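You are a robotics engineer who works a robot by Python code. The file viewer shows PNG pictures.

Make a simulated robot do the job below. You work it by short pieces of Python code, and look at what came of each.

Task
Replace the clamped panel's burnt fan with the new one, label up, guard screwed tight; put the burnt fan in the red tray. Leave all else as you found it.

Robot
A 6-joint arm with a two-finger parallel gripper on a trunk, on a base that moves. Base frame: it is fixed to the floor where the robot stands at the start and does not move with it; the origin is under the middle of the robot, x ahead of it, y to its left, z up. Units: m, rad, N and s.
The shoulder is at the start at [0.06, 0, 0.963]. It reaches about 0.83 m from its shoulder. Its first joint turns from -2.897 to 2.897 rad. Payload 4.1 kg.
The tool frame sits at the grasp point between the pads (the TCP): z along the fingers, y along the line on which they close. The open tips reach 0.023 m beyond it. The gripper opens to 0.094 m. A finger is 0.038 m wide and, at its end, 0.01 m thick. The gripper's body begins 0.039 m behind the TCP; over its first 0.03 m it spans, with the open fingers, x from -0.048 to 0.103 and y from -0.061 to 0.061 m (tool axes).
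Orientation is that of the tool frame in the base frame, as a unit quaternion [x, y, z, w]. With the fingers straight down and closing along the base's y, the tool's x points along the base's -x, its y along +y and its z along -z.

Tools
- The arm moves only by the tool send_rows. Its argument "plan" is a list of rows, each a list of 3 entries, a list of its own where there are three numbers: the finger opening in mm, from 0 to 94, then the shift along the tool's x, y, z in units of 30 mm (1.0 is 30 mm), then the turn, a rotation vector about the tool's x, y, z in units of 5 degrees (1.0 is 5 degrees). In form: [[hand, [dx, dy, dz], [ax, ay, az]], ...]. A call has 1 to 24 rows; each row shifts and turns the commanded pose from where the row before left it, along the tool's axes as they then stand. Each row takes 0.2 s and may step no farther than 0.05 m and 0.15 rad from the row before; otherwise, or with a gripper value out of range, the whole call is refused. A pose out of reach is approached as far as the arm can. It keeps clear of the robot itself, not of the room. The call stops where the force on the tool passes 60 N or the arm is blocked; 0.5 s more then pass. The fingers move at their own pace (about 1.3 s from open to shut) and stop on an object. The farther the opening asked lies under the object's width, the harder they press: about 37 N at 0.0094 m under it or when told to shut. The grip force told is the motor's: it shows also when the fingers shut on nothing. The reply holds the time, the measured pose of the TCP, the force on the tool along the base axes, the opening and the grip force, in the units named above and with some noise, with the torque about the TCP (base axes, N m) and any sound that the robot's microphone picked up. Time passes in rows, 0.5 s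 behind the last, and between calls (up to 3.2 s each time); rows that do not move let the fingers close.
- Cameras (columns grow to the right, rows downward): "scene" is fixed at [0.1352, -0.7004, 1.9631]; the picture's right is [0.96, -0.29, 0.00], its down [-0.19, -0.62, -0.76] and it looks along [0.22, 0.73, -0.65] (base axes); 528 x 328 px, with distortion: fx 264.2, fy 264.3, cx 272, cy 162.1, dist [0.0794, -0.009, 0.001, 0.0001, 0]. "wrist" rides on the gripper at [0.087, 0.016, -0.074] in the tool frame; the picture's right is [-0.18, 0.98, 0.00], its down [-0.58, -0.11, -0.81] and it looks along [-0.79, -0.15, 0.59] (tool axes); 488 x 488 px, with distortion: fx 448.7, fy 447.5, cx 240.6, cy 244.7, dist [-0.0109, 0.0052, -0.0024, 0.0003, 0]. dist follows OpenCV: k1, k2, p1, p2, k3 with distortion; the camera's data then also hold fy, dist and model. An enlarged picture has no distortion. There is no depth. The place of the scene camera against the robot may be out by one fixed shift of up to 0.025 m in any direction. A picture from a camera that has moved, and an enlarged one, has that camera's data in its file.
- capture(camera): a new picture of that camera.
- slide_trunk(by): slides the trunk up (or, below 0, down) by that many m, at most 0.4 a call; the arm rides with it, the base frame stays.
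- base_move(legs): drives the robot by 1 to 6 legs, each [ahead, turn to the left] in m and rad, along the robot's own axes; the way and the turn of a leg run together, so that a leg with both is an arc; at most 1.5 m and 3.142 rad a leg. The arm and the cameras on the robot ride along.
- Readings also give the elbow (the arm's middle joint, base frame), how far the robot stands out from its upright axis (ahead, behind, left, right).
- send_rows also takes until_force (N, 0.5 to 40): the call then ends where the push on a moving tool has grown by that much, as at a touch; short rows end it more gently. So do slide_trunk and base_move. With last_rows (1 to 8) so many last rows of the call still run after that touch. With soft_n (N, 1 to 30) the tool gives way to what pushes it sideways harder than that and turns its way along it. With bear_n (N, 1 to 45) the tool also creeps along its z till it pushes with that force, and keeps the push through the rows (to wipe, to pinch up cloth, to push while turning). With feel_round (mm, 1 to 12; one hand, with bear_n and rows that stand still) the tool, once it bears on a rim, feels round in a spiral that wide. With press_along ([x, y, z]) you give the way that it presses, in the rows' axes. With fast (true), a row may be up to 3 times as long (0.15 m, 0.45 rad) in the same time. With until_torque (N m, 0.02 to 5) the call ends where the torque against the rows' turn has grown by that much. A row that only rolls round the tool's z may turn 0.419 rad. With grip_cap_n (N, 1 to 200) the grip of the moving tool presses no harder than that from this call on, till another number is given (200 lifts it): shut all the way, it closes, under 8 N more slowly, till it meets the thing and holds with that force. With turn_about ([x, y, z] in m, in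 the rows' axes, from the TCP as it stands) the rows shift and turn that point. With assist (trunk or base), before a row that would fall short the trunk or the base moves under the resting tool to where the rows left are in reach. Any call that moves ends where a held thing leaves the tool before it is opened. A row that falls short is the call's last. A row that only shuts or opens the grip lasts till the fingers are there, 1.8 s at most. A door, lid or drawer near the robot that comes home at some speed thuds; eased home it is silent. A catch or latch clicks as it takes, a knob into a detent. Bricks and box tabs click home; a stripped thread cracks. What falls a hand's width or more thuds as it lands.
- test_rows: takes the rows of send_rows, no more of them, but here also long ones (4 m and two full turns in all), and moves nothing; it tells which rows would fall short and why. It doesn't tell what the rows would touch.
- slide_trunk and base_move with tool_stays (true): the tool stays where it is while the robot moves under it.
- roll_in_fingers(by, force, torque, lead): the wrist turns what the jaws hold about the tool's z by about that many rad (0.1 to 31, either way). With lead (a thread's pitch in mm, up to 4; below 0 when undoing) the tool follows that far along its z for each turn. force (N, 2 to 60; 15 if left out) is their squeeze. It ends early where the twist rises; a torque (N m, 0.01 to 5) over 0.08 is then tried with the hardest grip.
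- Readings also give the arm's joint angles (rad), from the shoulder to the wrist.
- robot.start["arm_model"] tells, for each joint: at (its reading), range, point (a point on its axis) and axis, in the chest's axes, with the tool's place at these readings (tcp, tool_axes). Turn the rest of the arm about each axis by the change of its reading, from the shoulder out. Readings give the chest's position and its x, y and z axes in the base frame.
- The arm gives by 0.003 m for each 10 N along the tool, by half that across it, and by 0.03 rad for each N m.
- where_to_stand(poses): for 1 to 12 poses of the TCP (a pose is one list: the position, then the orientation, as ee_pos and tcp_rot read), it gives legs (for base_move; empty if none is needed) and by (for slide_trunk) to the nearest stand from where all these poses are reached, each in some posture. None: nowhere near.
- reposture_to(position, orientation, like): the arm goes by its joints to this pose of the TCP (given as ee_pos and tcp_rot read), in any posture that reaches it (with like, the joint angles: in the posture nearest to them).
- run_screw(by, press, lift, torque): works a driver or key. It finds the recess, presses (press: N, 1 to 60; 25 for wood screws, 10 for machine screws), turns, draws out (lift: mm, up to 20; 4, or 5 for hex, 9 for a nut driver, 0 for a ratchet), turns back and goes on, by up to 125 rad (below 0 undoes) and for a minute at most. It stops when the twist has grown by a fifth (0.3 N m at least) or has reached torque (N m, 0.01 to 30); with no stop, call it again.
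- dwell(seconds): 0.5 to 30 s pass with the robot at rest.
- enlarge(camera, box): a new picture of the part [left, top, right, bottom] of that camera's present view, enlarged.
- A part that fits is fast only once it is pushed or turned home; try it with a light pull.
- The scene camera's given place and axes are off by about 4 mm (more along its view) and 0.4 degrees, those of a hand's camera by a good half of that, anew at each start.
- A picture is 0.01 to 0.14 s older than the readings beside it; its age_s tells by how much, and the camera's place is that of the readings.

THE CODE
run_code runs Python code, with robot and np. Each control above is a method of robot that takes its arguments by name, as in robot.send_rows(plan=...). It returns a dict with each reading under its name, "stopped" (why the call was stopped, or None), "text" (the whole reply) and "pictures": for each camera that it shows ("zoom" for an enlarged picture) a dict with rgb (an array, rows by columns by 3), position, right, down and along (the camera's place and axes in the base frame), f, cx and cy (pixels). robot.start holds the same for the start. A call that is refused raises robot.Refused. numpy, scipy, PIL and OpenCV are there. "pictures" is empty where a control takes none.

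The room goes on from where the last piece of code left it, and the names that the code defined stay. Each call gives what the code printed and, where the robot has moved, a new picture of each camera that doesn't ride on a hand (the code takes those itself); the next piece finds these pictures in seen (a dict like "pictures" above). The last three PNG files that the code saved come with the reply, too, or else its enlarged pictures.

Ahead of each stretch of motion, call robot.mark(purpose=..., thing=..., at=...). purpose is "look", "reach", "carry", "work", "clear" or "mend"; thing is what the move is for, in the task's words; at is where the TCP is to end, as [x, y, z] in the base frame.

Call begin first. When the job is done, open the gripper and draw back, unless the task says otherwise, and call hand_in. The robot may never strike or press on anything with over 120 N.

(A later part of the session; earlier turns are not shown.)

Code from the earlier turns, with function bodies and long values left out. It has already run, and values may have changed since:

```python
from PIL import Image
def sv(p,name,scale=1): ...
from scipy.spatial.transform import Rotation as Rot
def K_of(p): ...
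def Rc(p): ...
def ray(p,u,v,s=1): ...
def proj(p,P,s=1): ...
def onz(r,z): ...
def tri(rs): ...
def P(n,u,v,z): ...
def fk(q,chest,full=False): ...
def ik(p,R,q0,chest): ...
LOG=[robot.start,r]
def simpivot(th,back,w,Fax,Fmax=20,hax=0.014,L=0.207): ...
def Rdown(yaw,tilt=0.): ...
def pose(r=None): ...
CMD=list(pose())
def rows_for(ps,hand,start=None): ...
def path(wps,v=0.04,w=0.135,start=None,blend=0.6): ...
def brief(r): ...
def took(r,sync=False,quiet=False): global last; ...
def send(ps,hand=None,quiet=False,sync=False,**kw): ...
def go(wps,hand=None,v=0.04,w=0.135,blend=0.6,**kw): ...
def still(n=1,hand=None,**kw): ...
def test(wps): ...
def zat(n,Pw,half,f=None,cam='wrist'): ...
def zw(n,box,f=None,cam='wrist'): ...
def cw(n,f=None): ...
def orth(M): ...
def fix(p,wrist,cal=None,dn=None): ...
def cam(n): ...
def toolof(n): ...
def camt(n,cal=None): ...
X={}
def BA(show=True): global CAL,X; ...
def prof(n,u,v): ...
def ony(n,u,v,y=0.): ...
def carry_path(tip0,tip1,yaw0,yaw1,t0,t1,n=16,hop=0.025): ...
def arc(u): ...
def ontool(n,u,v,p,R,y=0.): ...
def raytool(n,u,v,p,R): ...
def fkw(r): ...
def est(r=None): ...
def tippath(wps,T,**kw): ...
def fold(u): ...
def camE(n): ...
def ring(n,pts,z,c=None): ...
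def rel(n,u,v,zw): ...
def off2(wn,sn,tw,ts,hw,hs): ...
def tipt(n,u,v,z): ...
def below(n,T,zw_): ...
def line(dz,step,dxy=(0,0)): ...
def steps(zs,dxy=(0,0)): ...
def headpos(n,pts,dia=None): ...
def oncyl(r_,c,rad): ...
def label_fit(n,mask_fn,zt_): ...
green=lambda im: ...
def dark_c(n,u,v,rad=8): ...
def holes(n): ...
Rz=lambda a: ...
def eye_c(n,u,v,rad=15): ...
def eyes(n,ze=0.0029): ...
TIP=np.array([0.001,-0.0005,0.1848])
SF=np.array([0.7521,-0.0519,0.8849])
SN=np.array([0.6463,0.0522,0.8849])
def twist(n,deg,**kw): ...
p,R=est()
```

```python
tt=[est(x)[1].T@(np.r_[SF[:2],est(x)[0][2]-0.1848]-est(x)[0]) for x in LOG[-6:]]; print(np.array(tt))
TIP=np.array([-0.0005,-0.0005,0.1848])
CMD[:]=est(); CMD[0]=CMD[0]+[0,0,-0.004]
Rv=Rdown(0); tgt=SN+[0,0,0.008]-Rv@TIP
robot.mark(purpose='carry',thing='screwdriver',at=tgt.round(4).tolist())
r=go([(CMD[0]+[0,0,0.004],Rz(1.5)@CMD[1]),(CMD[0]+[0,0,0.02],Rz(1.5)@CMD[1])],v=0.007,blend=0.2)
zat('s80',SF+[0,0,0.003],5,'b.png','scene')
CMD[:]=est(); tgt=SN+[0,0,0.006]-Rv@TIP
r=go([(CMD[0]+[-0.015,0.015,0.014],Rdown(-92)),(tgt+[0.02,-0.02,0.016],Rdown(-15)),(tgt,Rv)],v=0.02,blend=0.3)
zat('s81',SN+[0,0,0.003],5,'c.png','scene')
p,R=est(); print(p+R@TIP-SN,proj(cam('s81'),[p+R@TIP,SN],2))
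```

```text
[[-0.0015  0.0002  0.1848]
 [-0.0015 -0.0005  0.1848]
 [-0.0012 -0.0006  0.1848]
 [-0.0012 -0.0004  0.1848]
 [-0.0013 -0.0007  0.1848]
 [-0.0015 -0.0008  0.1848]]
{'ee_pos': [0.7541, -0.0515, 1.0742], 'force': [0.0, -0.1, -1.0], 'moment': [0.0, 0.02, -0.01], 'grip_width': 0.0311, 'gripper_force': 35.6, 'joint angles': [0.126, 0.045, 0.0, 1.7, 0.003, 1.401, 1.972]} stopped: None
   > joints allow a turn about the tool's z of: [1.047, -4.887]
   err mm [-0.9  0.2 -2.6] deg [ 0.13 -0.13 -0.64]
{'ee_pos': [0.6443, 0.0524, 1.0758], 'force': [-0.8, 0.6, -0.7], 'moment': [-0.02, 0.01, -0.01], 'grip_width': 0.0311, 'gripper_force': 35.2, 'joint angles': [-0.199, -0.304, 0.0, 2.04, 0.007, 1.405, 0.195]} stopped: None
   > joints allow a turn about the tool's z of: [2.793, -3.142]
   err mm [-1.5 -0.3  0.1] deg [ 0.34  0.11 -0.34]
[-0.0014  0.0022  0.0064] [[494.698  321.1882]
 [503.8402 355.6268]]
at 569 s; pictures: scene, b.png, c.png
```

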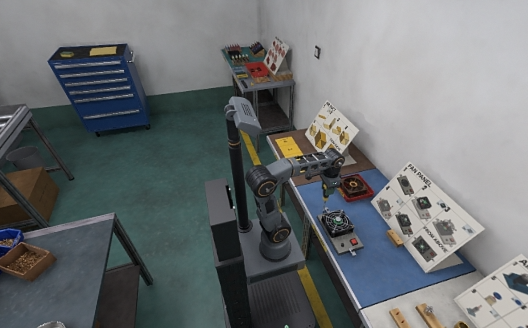

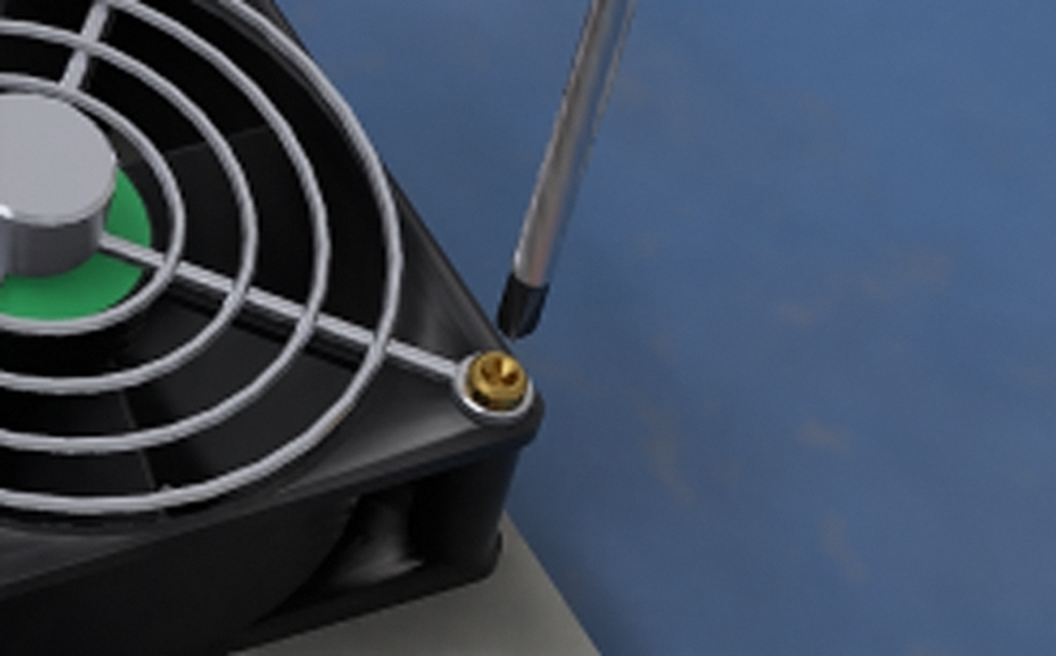

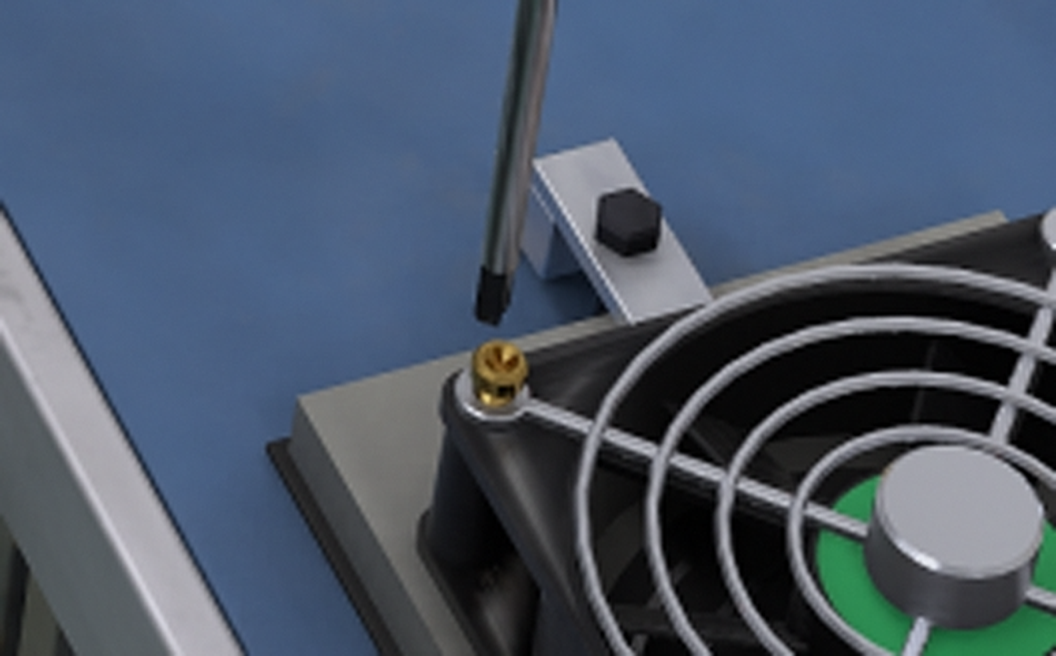

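```python
r=go([(CMD[0]+[0.0018,-0.0012,-0.001],Rot.from_euler('x',-0.3,degrees=True).as_matrix()@CMD[1])])
zat('s82',SN+[0,0,0.003],5,'c.png','scene')
p,R=est(); print(p+R@TIP-SN,proj(cam('s82'),[p+R@TIP,SN],2))
```

```text
{'ee_pos': [0.6471, 0.0521, 1.0734], 'force': [-0.1, 0.1, -0.6], 'moment': [0.01, 0.02, -0.01], 'grip_width': 0.0311, 'gripper_force': 35.4, 'joint angles': [-0.202, -0.3, 0.0, 2.04, -0.005, 1.4, 0.201]} stopped: None
   > joints allow a turn about the tool's z of: [2.793, -3.142]
   err mm [-0.5  0.6 -1.3] deg [-0.04 -0.23 -0.23]
[ 0.0008 -0.0008  0.0052] [[514.6628 337.387 ]
 [503.8402 355.6268]]
at 569 s; pictures: scene, c.png
```

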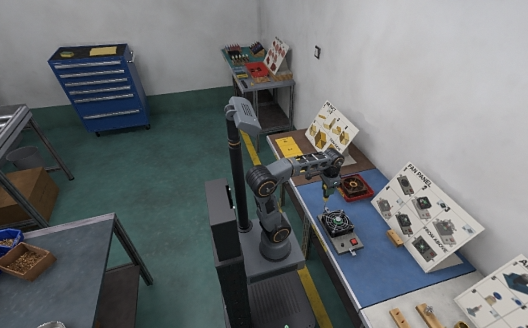

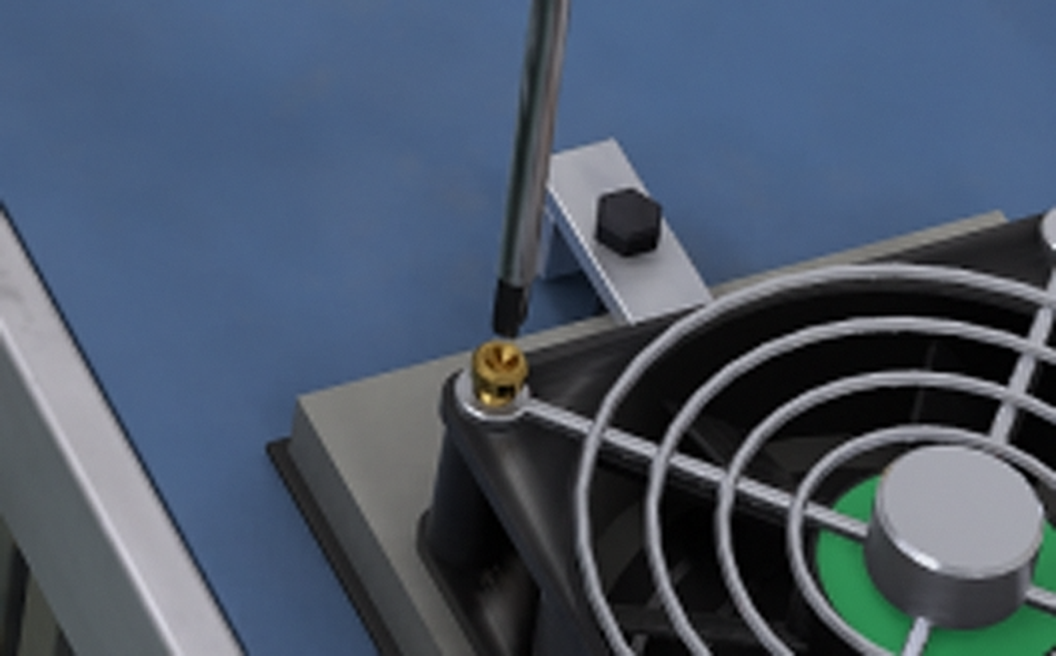

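```python
robot.mark(purpose='work',thing='guard screw',at=(tgt+[0,0,-0.012]).round(4).tolist())
r=robot.run_screw(by=45,press=10,lift=4); took(r,True); print(r['tcp_rot'])
zat('s83',SN+[0,0,0.003],5,'c.png','scene'); cw('W83','b.png')
p,R=est(); print(p+R@TIP-SN)
```

```text
{'ee_pos': [0.646, 0.0523, 1.0692], 'force': [1.1, 0.2, -0.7], 'moment': [0.03, -0.01, -0.02], 'grip_width': 0.0311, 'gripper_force': 35.0, 'joint angles': [-0.197, -0.304, 0.0, 2.058, 0.003, 1.381, 2.049]} stopped: None
   > turned: 14.137
[0.802, 0.597, 0.004, -0.001]
[-0.0003  0.0008 -0.0009]
at 628 s; pictures: scene, c.png, b.png
```

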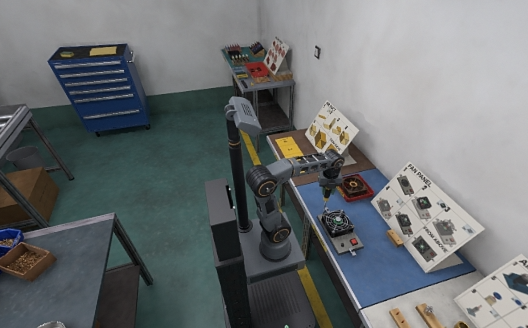

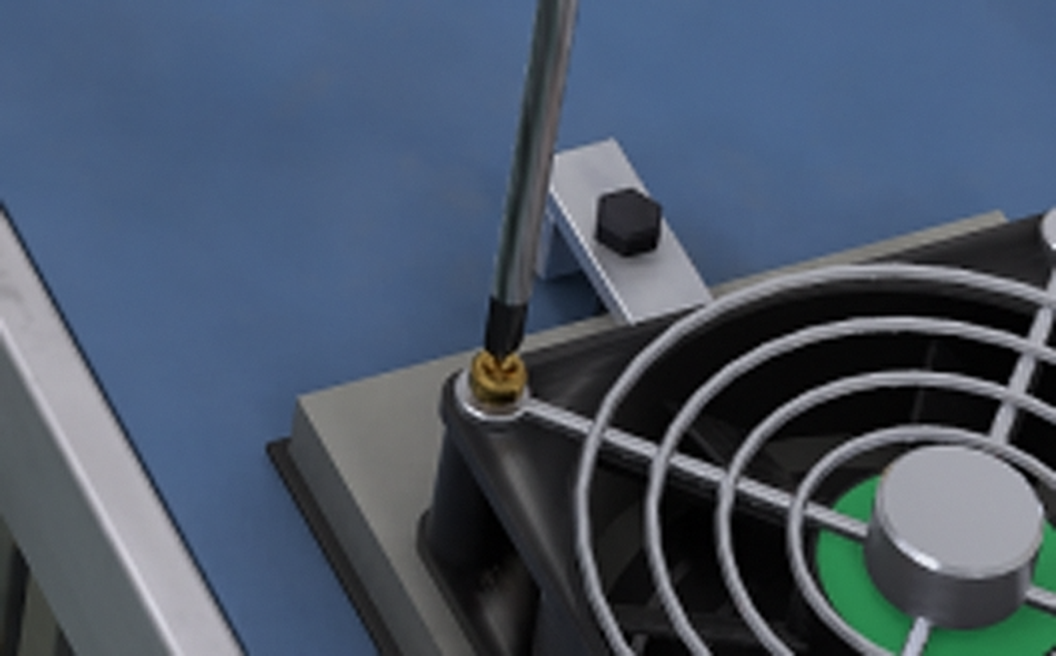

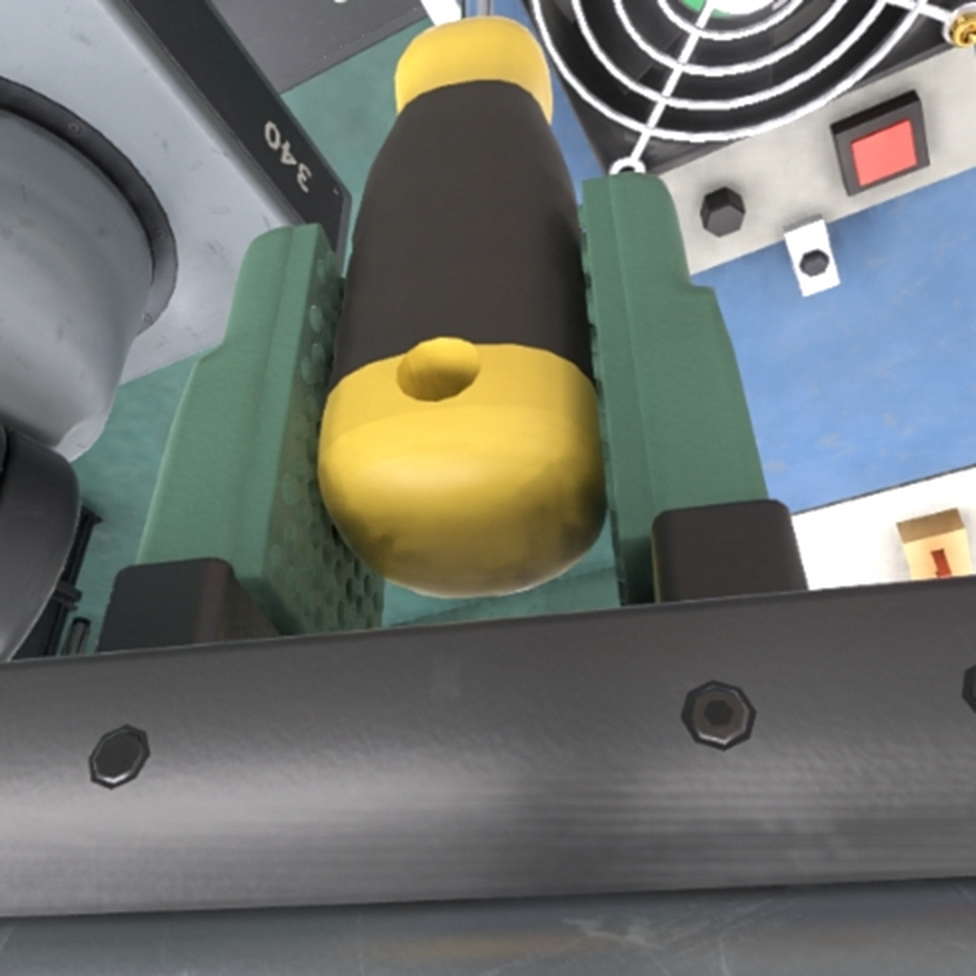

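```python
zw('w83',[448,0,488,40],'a.png')
r=robot.run_screw(by=25,press=10,lift=4); took(r,True); print(r['tcp_rot'])
zat('s84',SN+[0,0,0.003],5,'c.png','scene')
p,R=est(); print(p+R@TIP-SN)
```

```text
{'ee_pos': [0.6451, 0.0526, 1.0668], 'force': [0.2, 0.0, 0.0], 'moment': [0.01, -0.01, -0.02], 'grip_width': 0.0311, 'gripper_force': 35.1, 'joint angles': [-0.199, -0.298, 0.0, 2.059, 0.002, 1.379, 1.702]} stopped: None
   > turned: 15.935
[0.684, 0.729, 0.001, 0.0]
[-0.0003  0.0007 -0.0029]
at 679 s; pictures: scene, a.png, c.png
```

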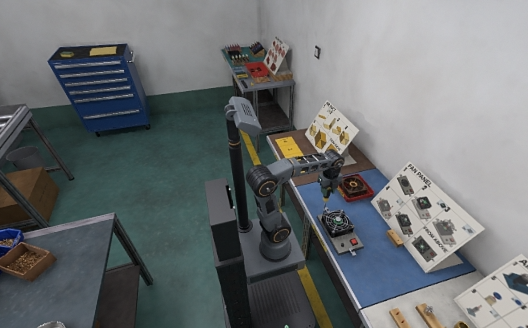

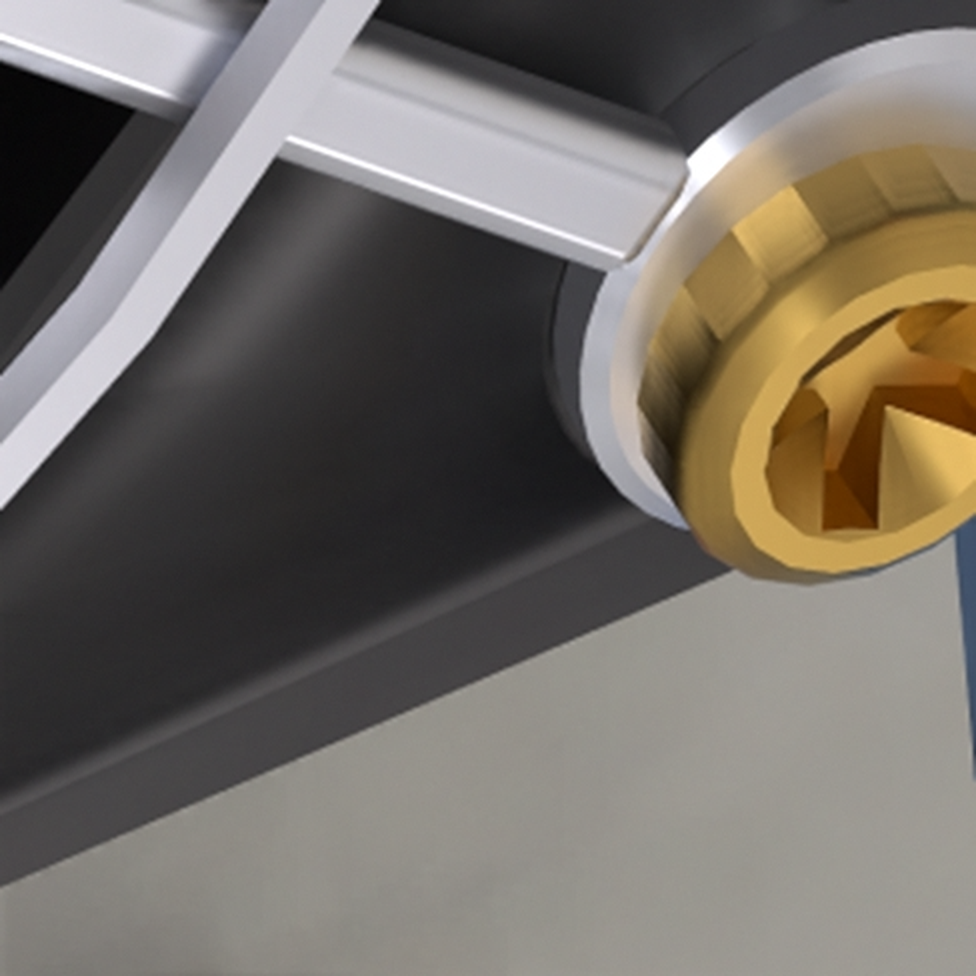

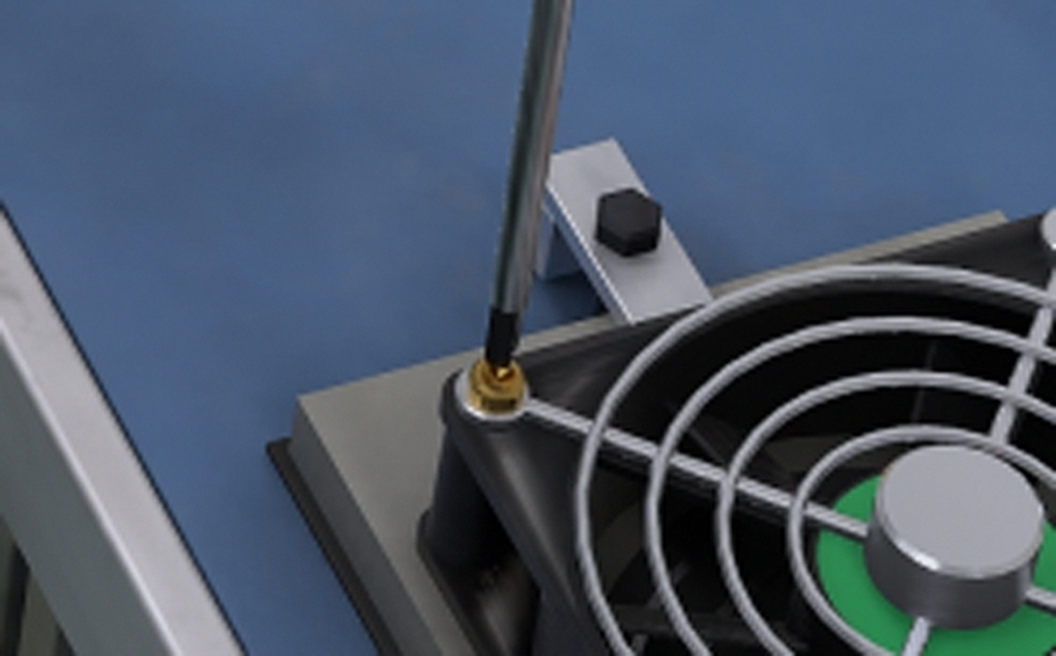

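```python
r=robot.run_screw(by=8,press=10,lift=4); took(r,True); print(r['tcp_rot'])
zat('s85',SN+[0,0,0.003],5,'c.png','scene')
p,R=est(); print(p+R@TIP-SN)
```

```text
{'ee_pos': [0.6459, 0.0532, 1.0619], 'force': [-0.5, -1.0, 0.7], 'moment': [-0.03, -0.01, -0.03], 'grip_width': 0.0311, 'gripper_force': 35.0, 'joint angles': [-0.199, -0.297, 0.0, 2.075, 0.0, 1.363, 1.038]} stopped: the twist has grown
   > turned: 2.112
   > stopped: the twist has grown
[0.411, 0.912, 0.0, 0.0]
[-0.0003 -0.0003 -0.0086]
at 688 s; pictures: scene, c.png
```

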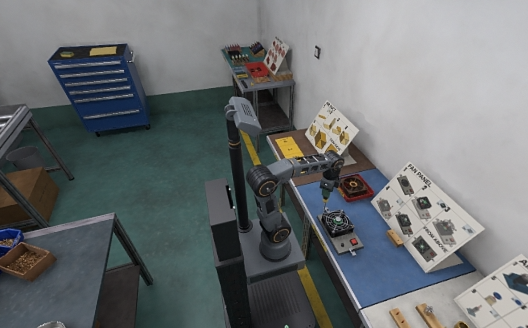

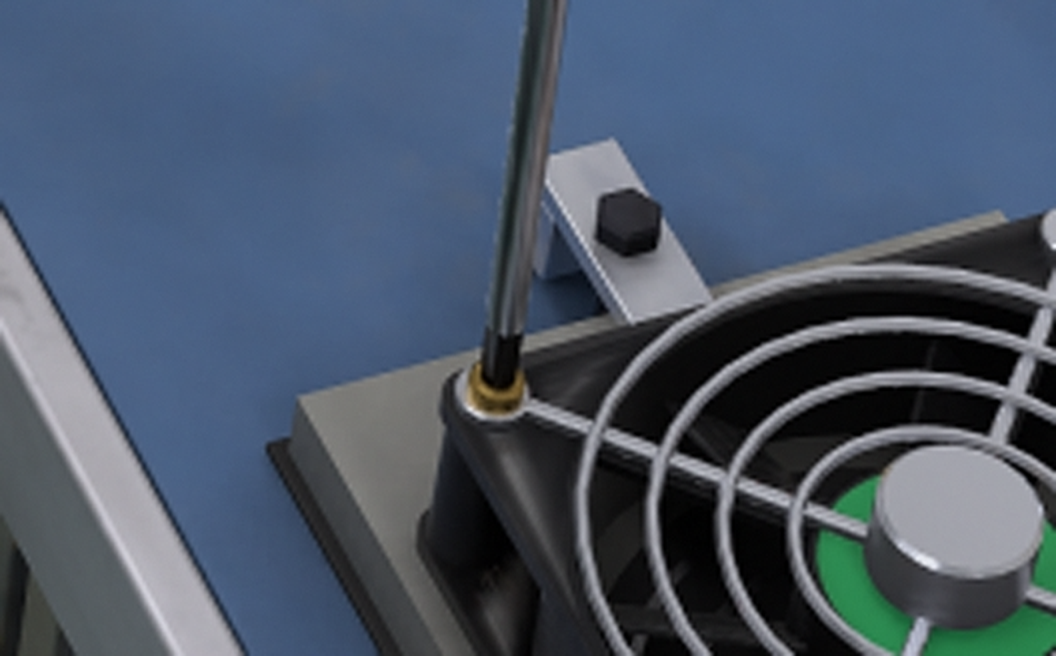

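```python
r=twist(18,1.45,pre=3,bear_n=16,until_torque=0.52)
p,R=est(); print(p+R@TIP-SN)
```

```text
{'ee_pos': [0.6462, 0.0537, 1.0619], 'force': [0.0, -0.2, 14.7], 'moment': [-0.06, 0.08, 0.5], 'grip_width': 0.0311, 'gripper_force': 35.5, 'joint angles': [-0.201, -0.293, 0.0, 2.073, 0.0, 1.363, 1.485]} stopped: None
   > joints allow a turn about the tool's z of: [1.396, -4.363]
turned deg [ 0.11  0.04 25.5 ]
[-0.0003  0.0004 -0.009 ]
at 693 s; pictures: scene
```

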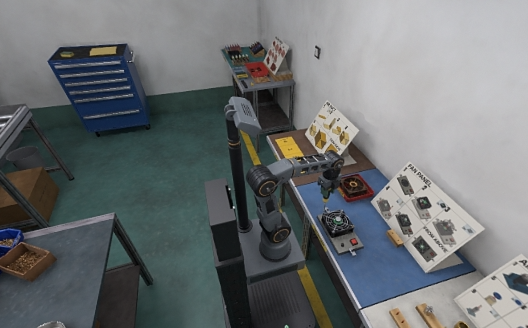

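```python
CMD[:]=est(); CMD[0]=CMD[0]+[0,0,-0.005]
robot.mark(purpose='carry',thing='screwdriver',at=[0.868,0.002,0.846])
r=go([(CMD[0]+[0,0,0.005],Rz(1.5)@CMD[1]),(CMD[0]+[0,0,0.021],Rz(1.5)@CMD[1])],v=0.007,blend=0.2)
zat('s86',SN+[0,0,0.003],5,'c.png','scene')
CMD[:]=[(est()[0]+pose()[0])/2,est()[1]]
t0=CMD[0]+CMD[1]@TIP; TH=np.array([0.8455,-0.180,0.8205])
ps=tippath([(t0+[0.012,-0.006,0.022],Rdown(-55,0)),([0.74,-0.03,0.912],Rdown(30,-8)),([0.805,-0.095,0.90],Rdown(72,-28)),(TH+[0,0,0.004],Rdown(83.1,-45))],TIP,v=0.025,w=0.13,blend=0.4)
PV2=np.array([0.003,0,0.004]); c0=ps[-1][0]+ps[-1][1]@PV2
L0=np.linalg.norm(c0-TH-[0,0,0.004]); ph0=np.arcsin((c0[2]-TH[2]-0.004)/L0); ph1=np.arcsin((0.8445-0.004-TH[2])/L0)
ps2=[fold(u) for u in np.linspace(0,0.94,17)]
print(robot.test_rows(plan=rows_for((ps+ps2)[::2],0))['text'],len(ps),fold(1)[0],max(np.linalg.norm(x[1])*.03 for x in rows_for(ps+ps2,0)),max(np.linalg.norm(x[2])*np.radians(5) for x in rows_for(ps+ps2,0)))
r=send(ps)
if not r['stopped']: r=send(ps2,grip_cap_n=7)
cw('W87','b.png'); zat('s87',[0.85,-0.08,0.83],30,'a.png','scene')
```

```text
{'ee_pos': [0.646, 0.0524, 1.0759], 'force': [0.6, 0.5, -1.2], 'moment': [0.02, 0.02, -0.04], 'grip_width': 0.0311, 'gripper_force': 35.5, 'joint angles': [-0.199, -0.304, 0.0, 2.039, -0.002, 1.403, 1.47]} stopped: None
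   > joints allow a turn about the tool's z of: [1.396, -4.363]
   err mm [-0.6 -0.9 -0.8] deg [-0.04 -0.17 -0.64]
every row is in reach 26 [0.8675 0.0014 0.8445] 0.0251886330988376 0.12968373020588222
{'ee_pos': [0.8523, -0.0361, 0.9867], 'force': [0.3, -0.9, -1.1], 'moment': [0.03, -0.02, 0.02], 'grip_width': 0.0311, 'gripper_force': 35.4, 'joint angles': [-0.157, 0.504, 0.0, 1.463, -0.656, 1.464, -1.068]} stopped: None
   > joints allow a turn about the tool's z of: [4.014, -1.92]
   err mm [-0.4  1.5 -3.6] deg [-0.08  0.1   0.07]
{'ee_pos': [0.8608, -0.0515, 0.9532], 'force': [-1.3, -0.3, -0.9], 'moment': [0.04, 0.01, 0.02], 'grip_width': 0.0311, 'gripper_force': 35.2, 'joint angles': [-0.152, 0.564, 0.0, 1.508, -0.761, 1.395, -1.037]} stopped: None
   > joints allow a turn about the tool's z of: [4.014, -1.92]
   err mm [ 0.1 -0.9 -2.3] deg [ 0.12  0.01 -0.04]
{'ee_pos': [0.8672, -0.0003, 0.8516], 'force': [0.1, 0.2, -0.8], 'moment': [-0.06, 0.02, 0.0], 'grip_width': 0.0316, 'gripper_force': 9.4, 'joint angles': [-0.03, 0.602, 0.0, 1.607, -0.07, 0.944, -1.388]} stopped: None
   > joints allow a turn about the tool's z of: [4.363, -1.571]
   err mm [-0.2 -1.  -0.2] deg [0.25 0.27 0.16]
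at 704 s; pictures: scene, c.png, b.png, a.png
```

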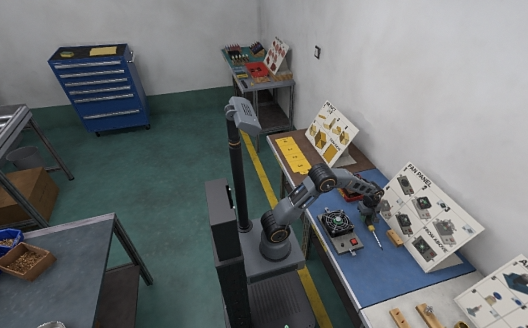

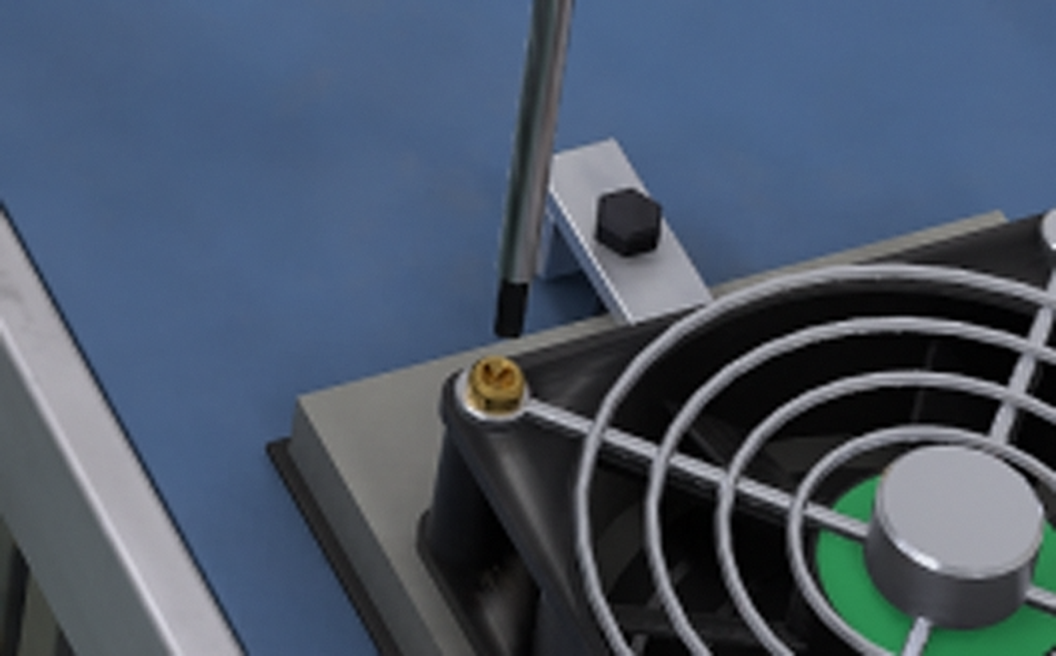

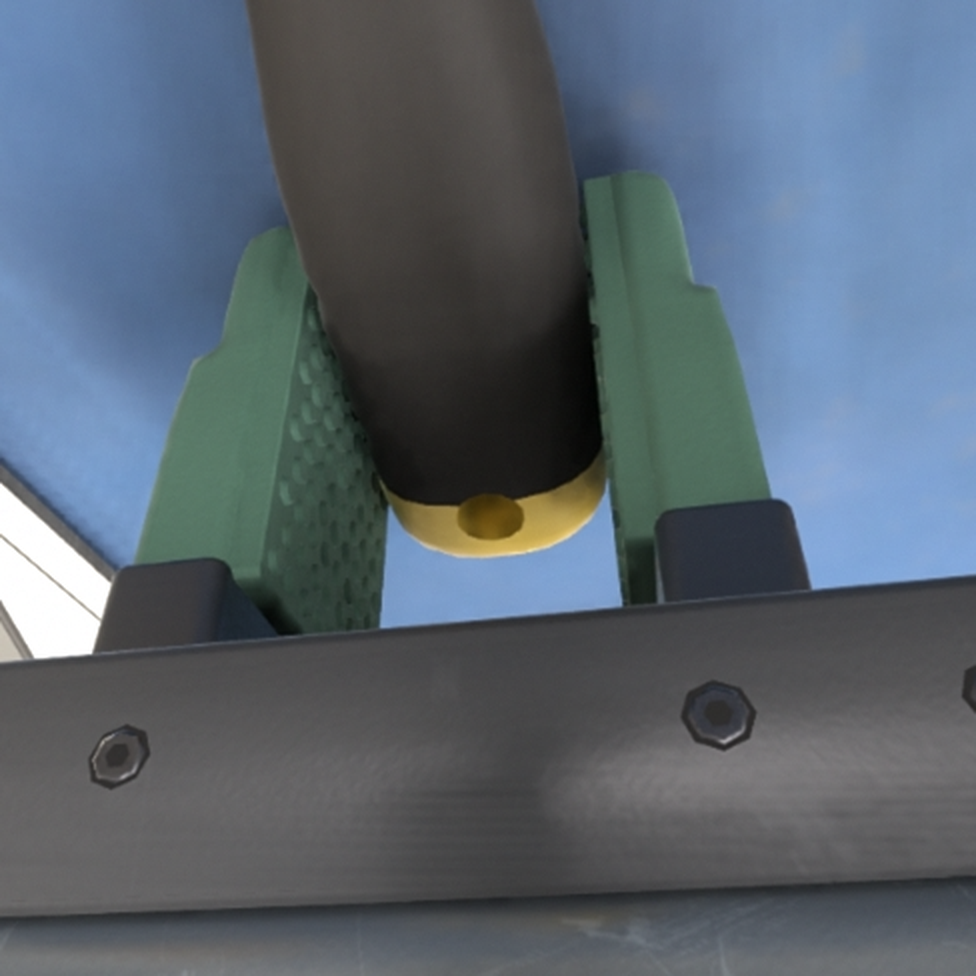

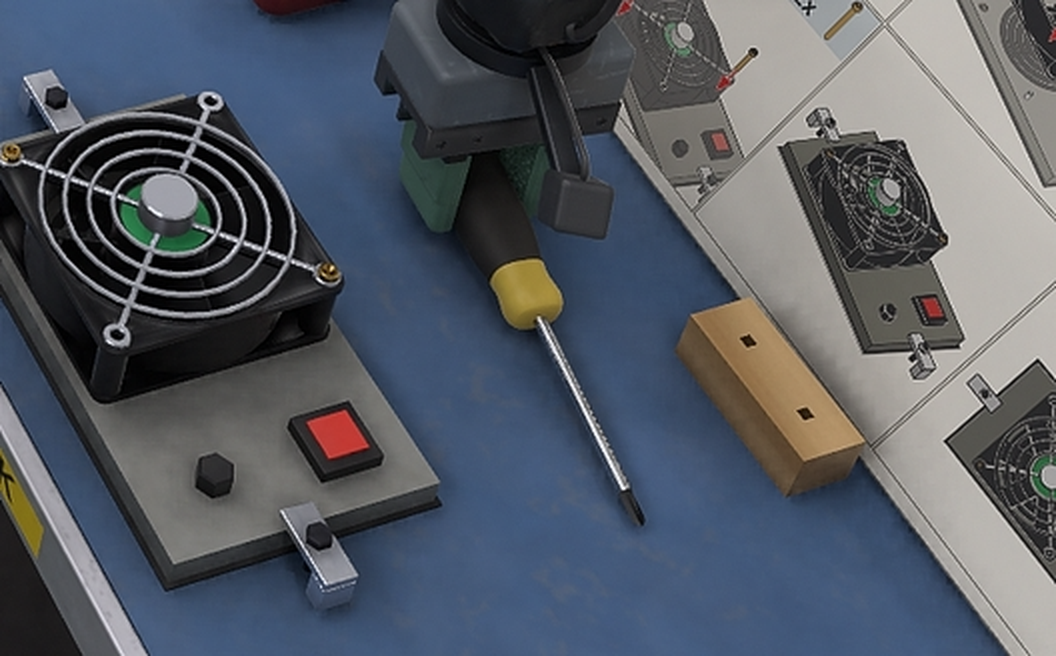

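```python
r=go([fold(1)],v=0.0015,until_force=3)
CMD[:]=est()
robot.mark(purpose='clear',thing='screwdriver',at=[0.63,-0.11,1.04])
r=still(1,hand=50,quiet=True)
ps=path([(CMD[0]+[0,0,0.05],CMD[1]),([0.84,-0.012,0.96],Rdown(82)),([0.63,-0.11,1.04],Rdown(66))],v=0.04)
r=send(ps,[50,50]+[94]*(len(ps)-2),grip_cap_n=200)
zat('w88',X['knob']-[0,0,0.02],140,'a.png'); zw('s88',[290,160,420,270],'b.png','scene')
A=[np.asarray(zat(n,q,20)['rgb']) for n,q in (('w88f',X['sF']),('w88n',X['sN']))]; Image.fromarray(np.hstack(A).astype(np.uint8)).save('c.png')
print('driver tip first seen at',proj(cam('s88'),X['tip'],2))
```

```text
{'ee_pos': [0.8673, 0.0001, 0.8478], 'force': [1.1, -0.5, 0.9], 'moment': [0.02, 0.0, 0.05], 'grip_width': 0.0316, 'gripper_force': 9.3, 'joint angles': [-0.017, 0.606, 0.0, 1.614, -0.021, 0.927, -1.428]} stopped: stopped in row 5: the force on the tool changed by as much as was asked; the commanded pose now lies on the row's line, as far along as the tool got
   > joints allow a turn about the tool's z of: [4.363, -1.571]
   > stopped in row 5: the force on the tool changed by as much as was asked; the commanded pose now lies on the row's line, as far along as the tool got
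   err mm [-0.2 -1.3  3.3] deg [-1.04  0.31  0.09]
{'ee_pos': [0.6308, -0.1088, 1.04], 'force': [-0.6, 0.0, -0.2], 'moment': [-0.02, -0.03, -0.02], 'grip_width': 0.0939, 'gripper_force': 0.1, 'joint angles': [0.389, -0.29, 0.0, 2.129, 0.003, 1.302, -1.548]} stopped: None
   > joints allow a turn about the tool's z of: [4.538, -1.396]
   err mm [0.8 1.2 0. ] deg [ 0.32 -0.07 -0.08]
driver tip first seen at [[693.7515 527.8382]]
at 709 s; pictures: scene, a.png, b.png, c.png
```

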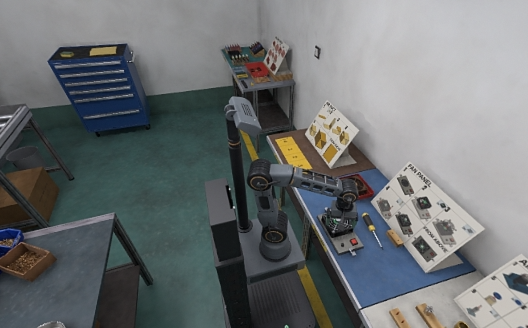

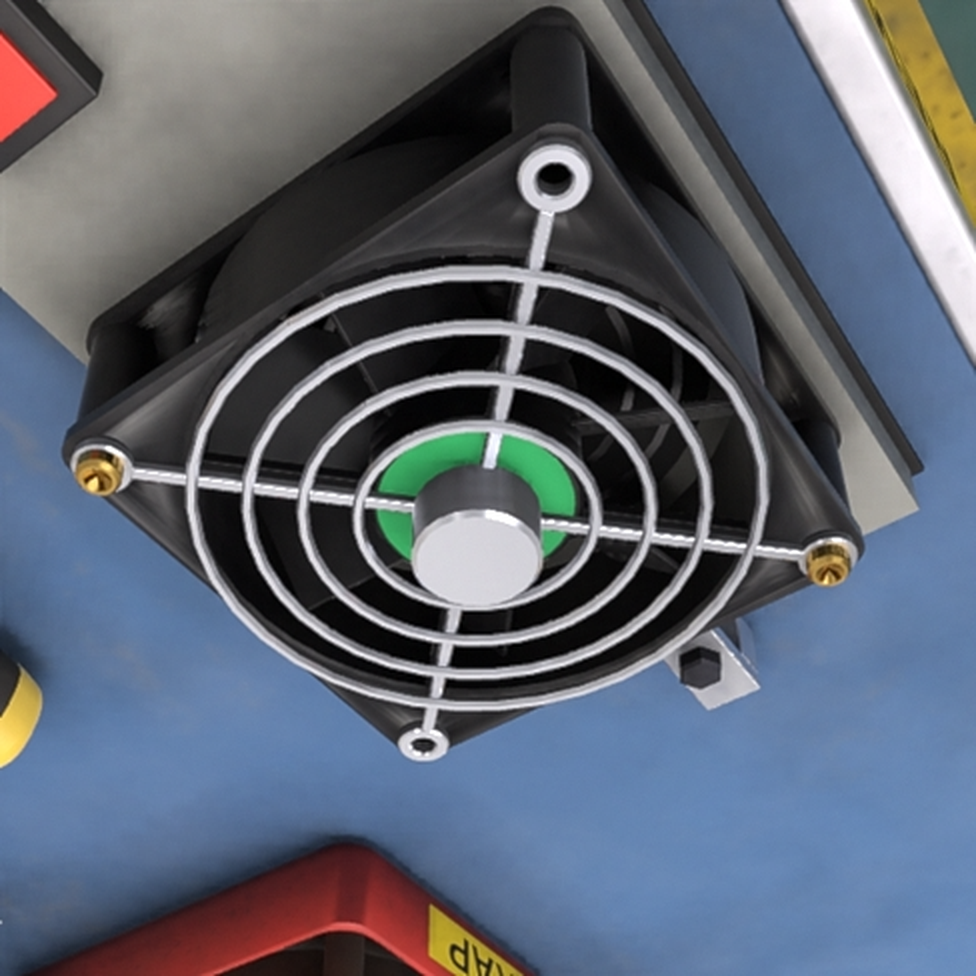

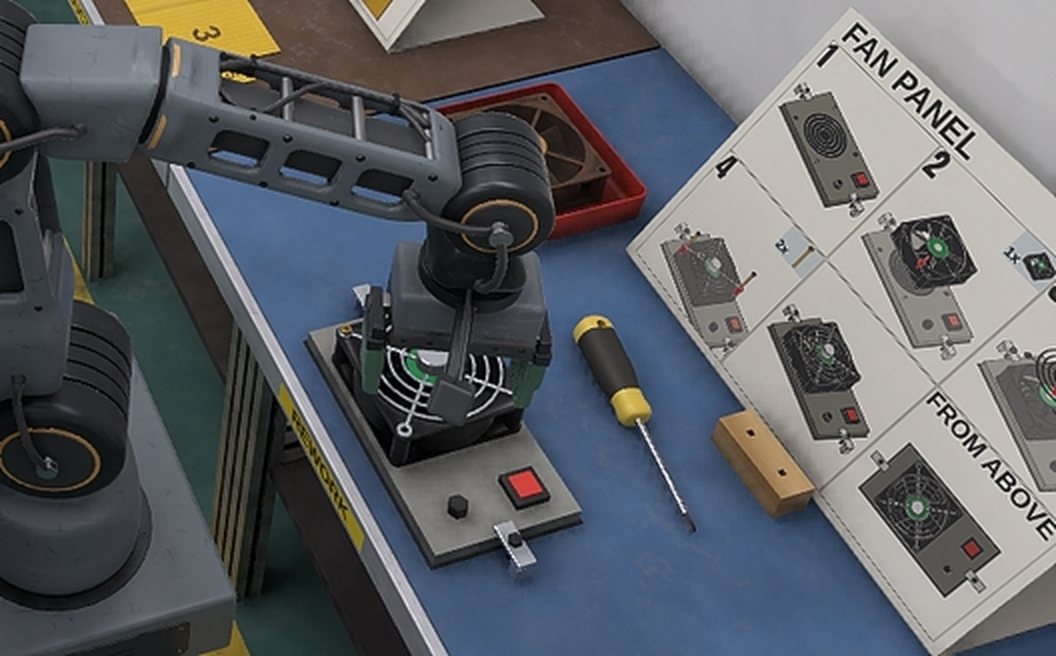

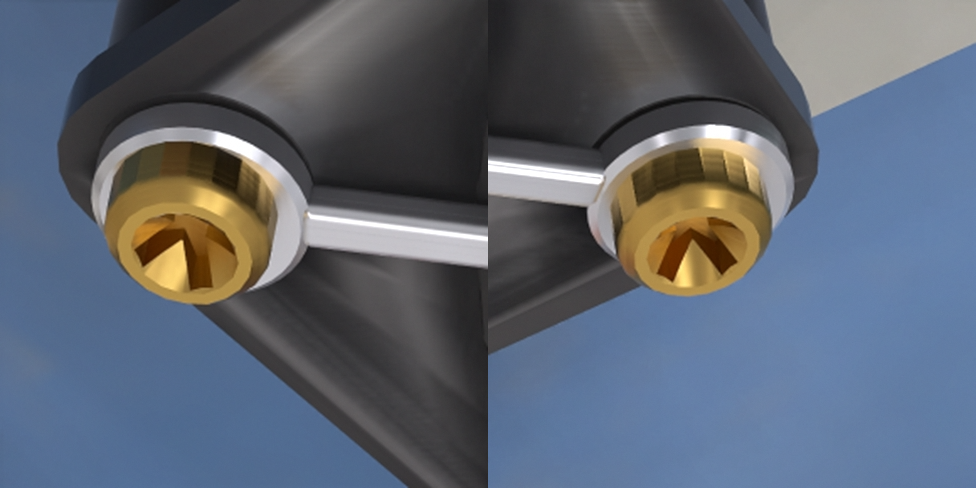

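Request:
hand_in()

```text
Handed in.
```

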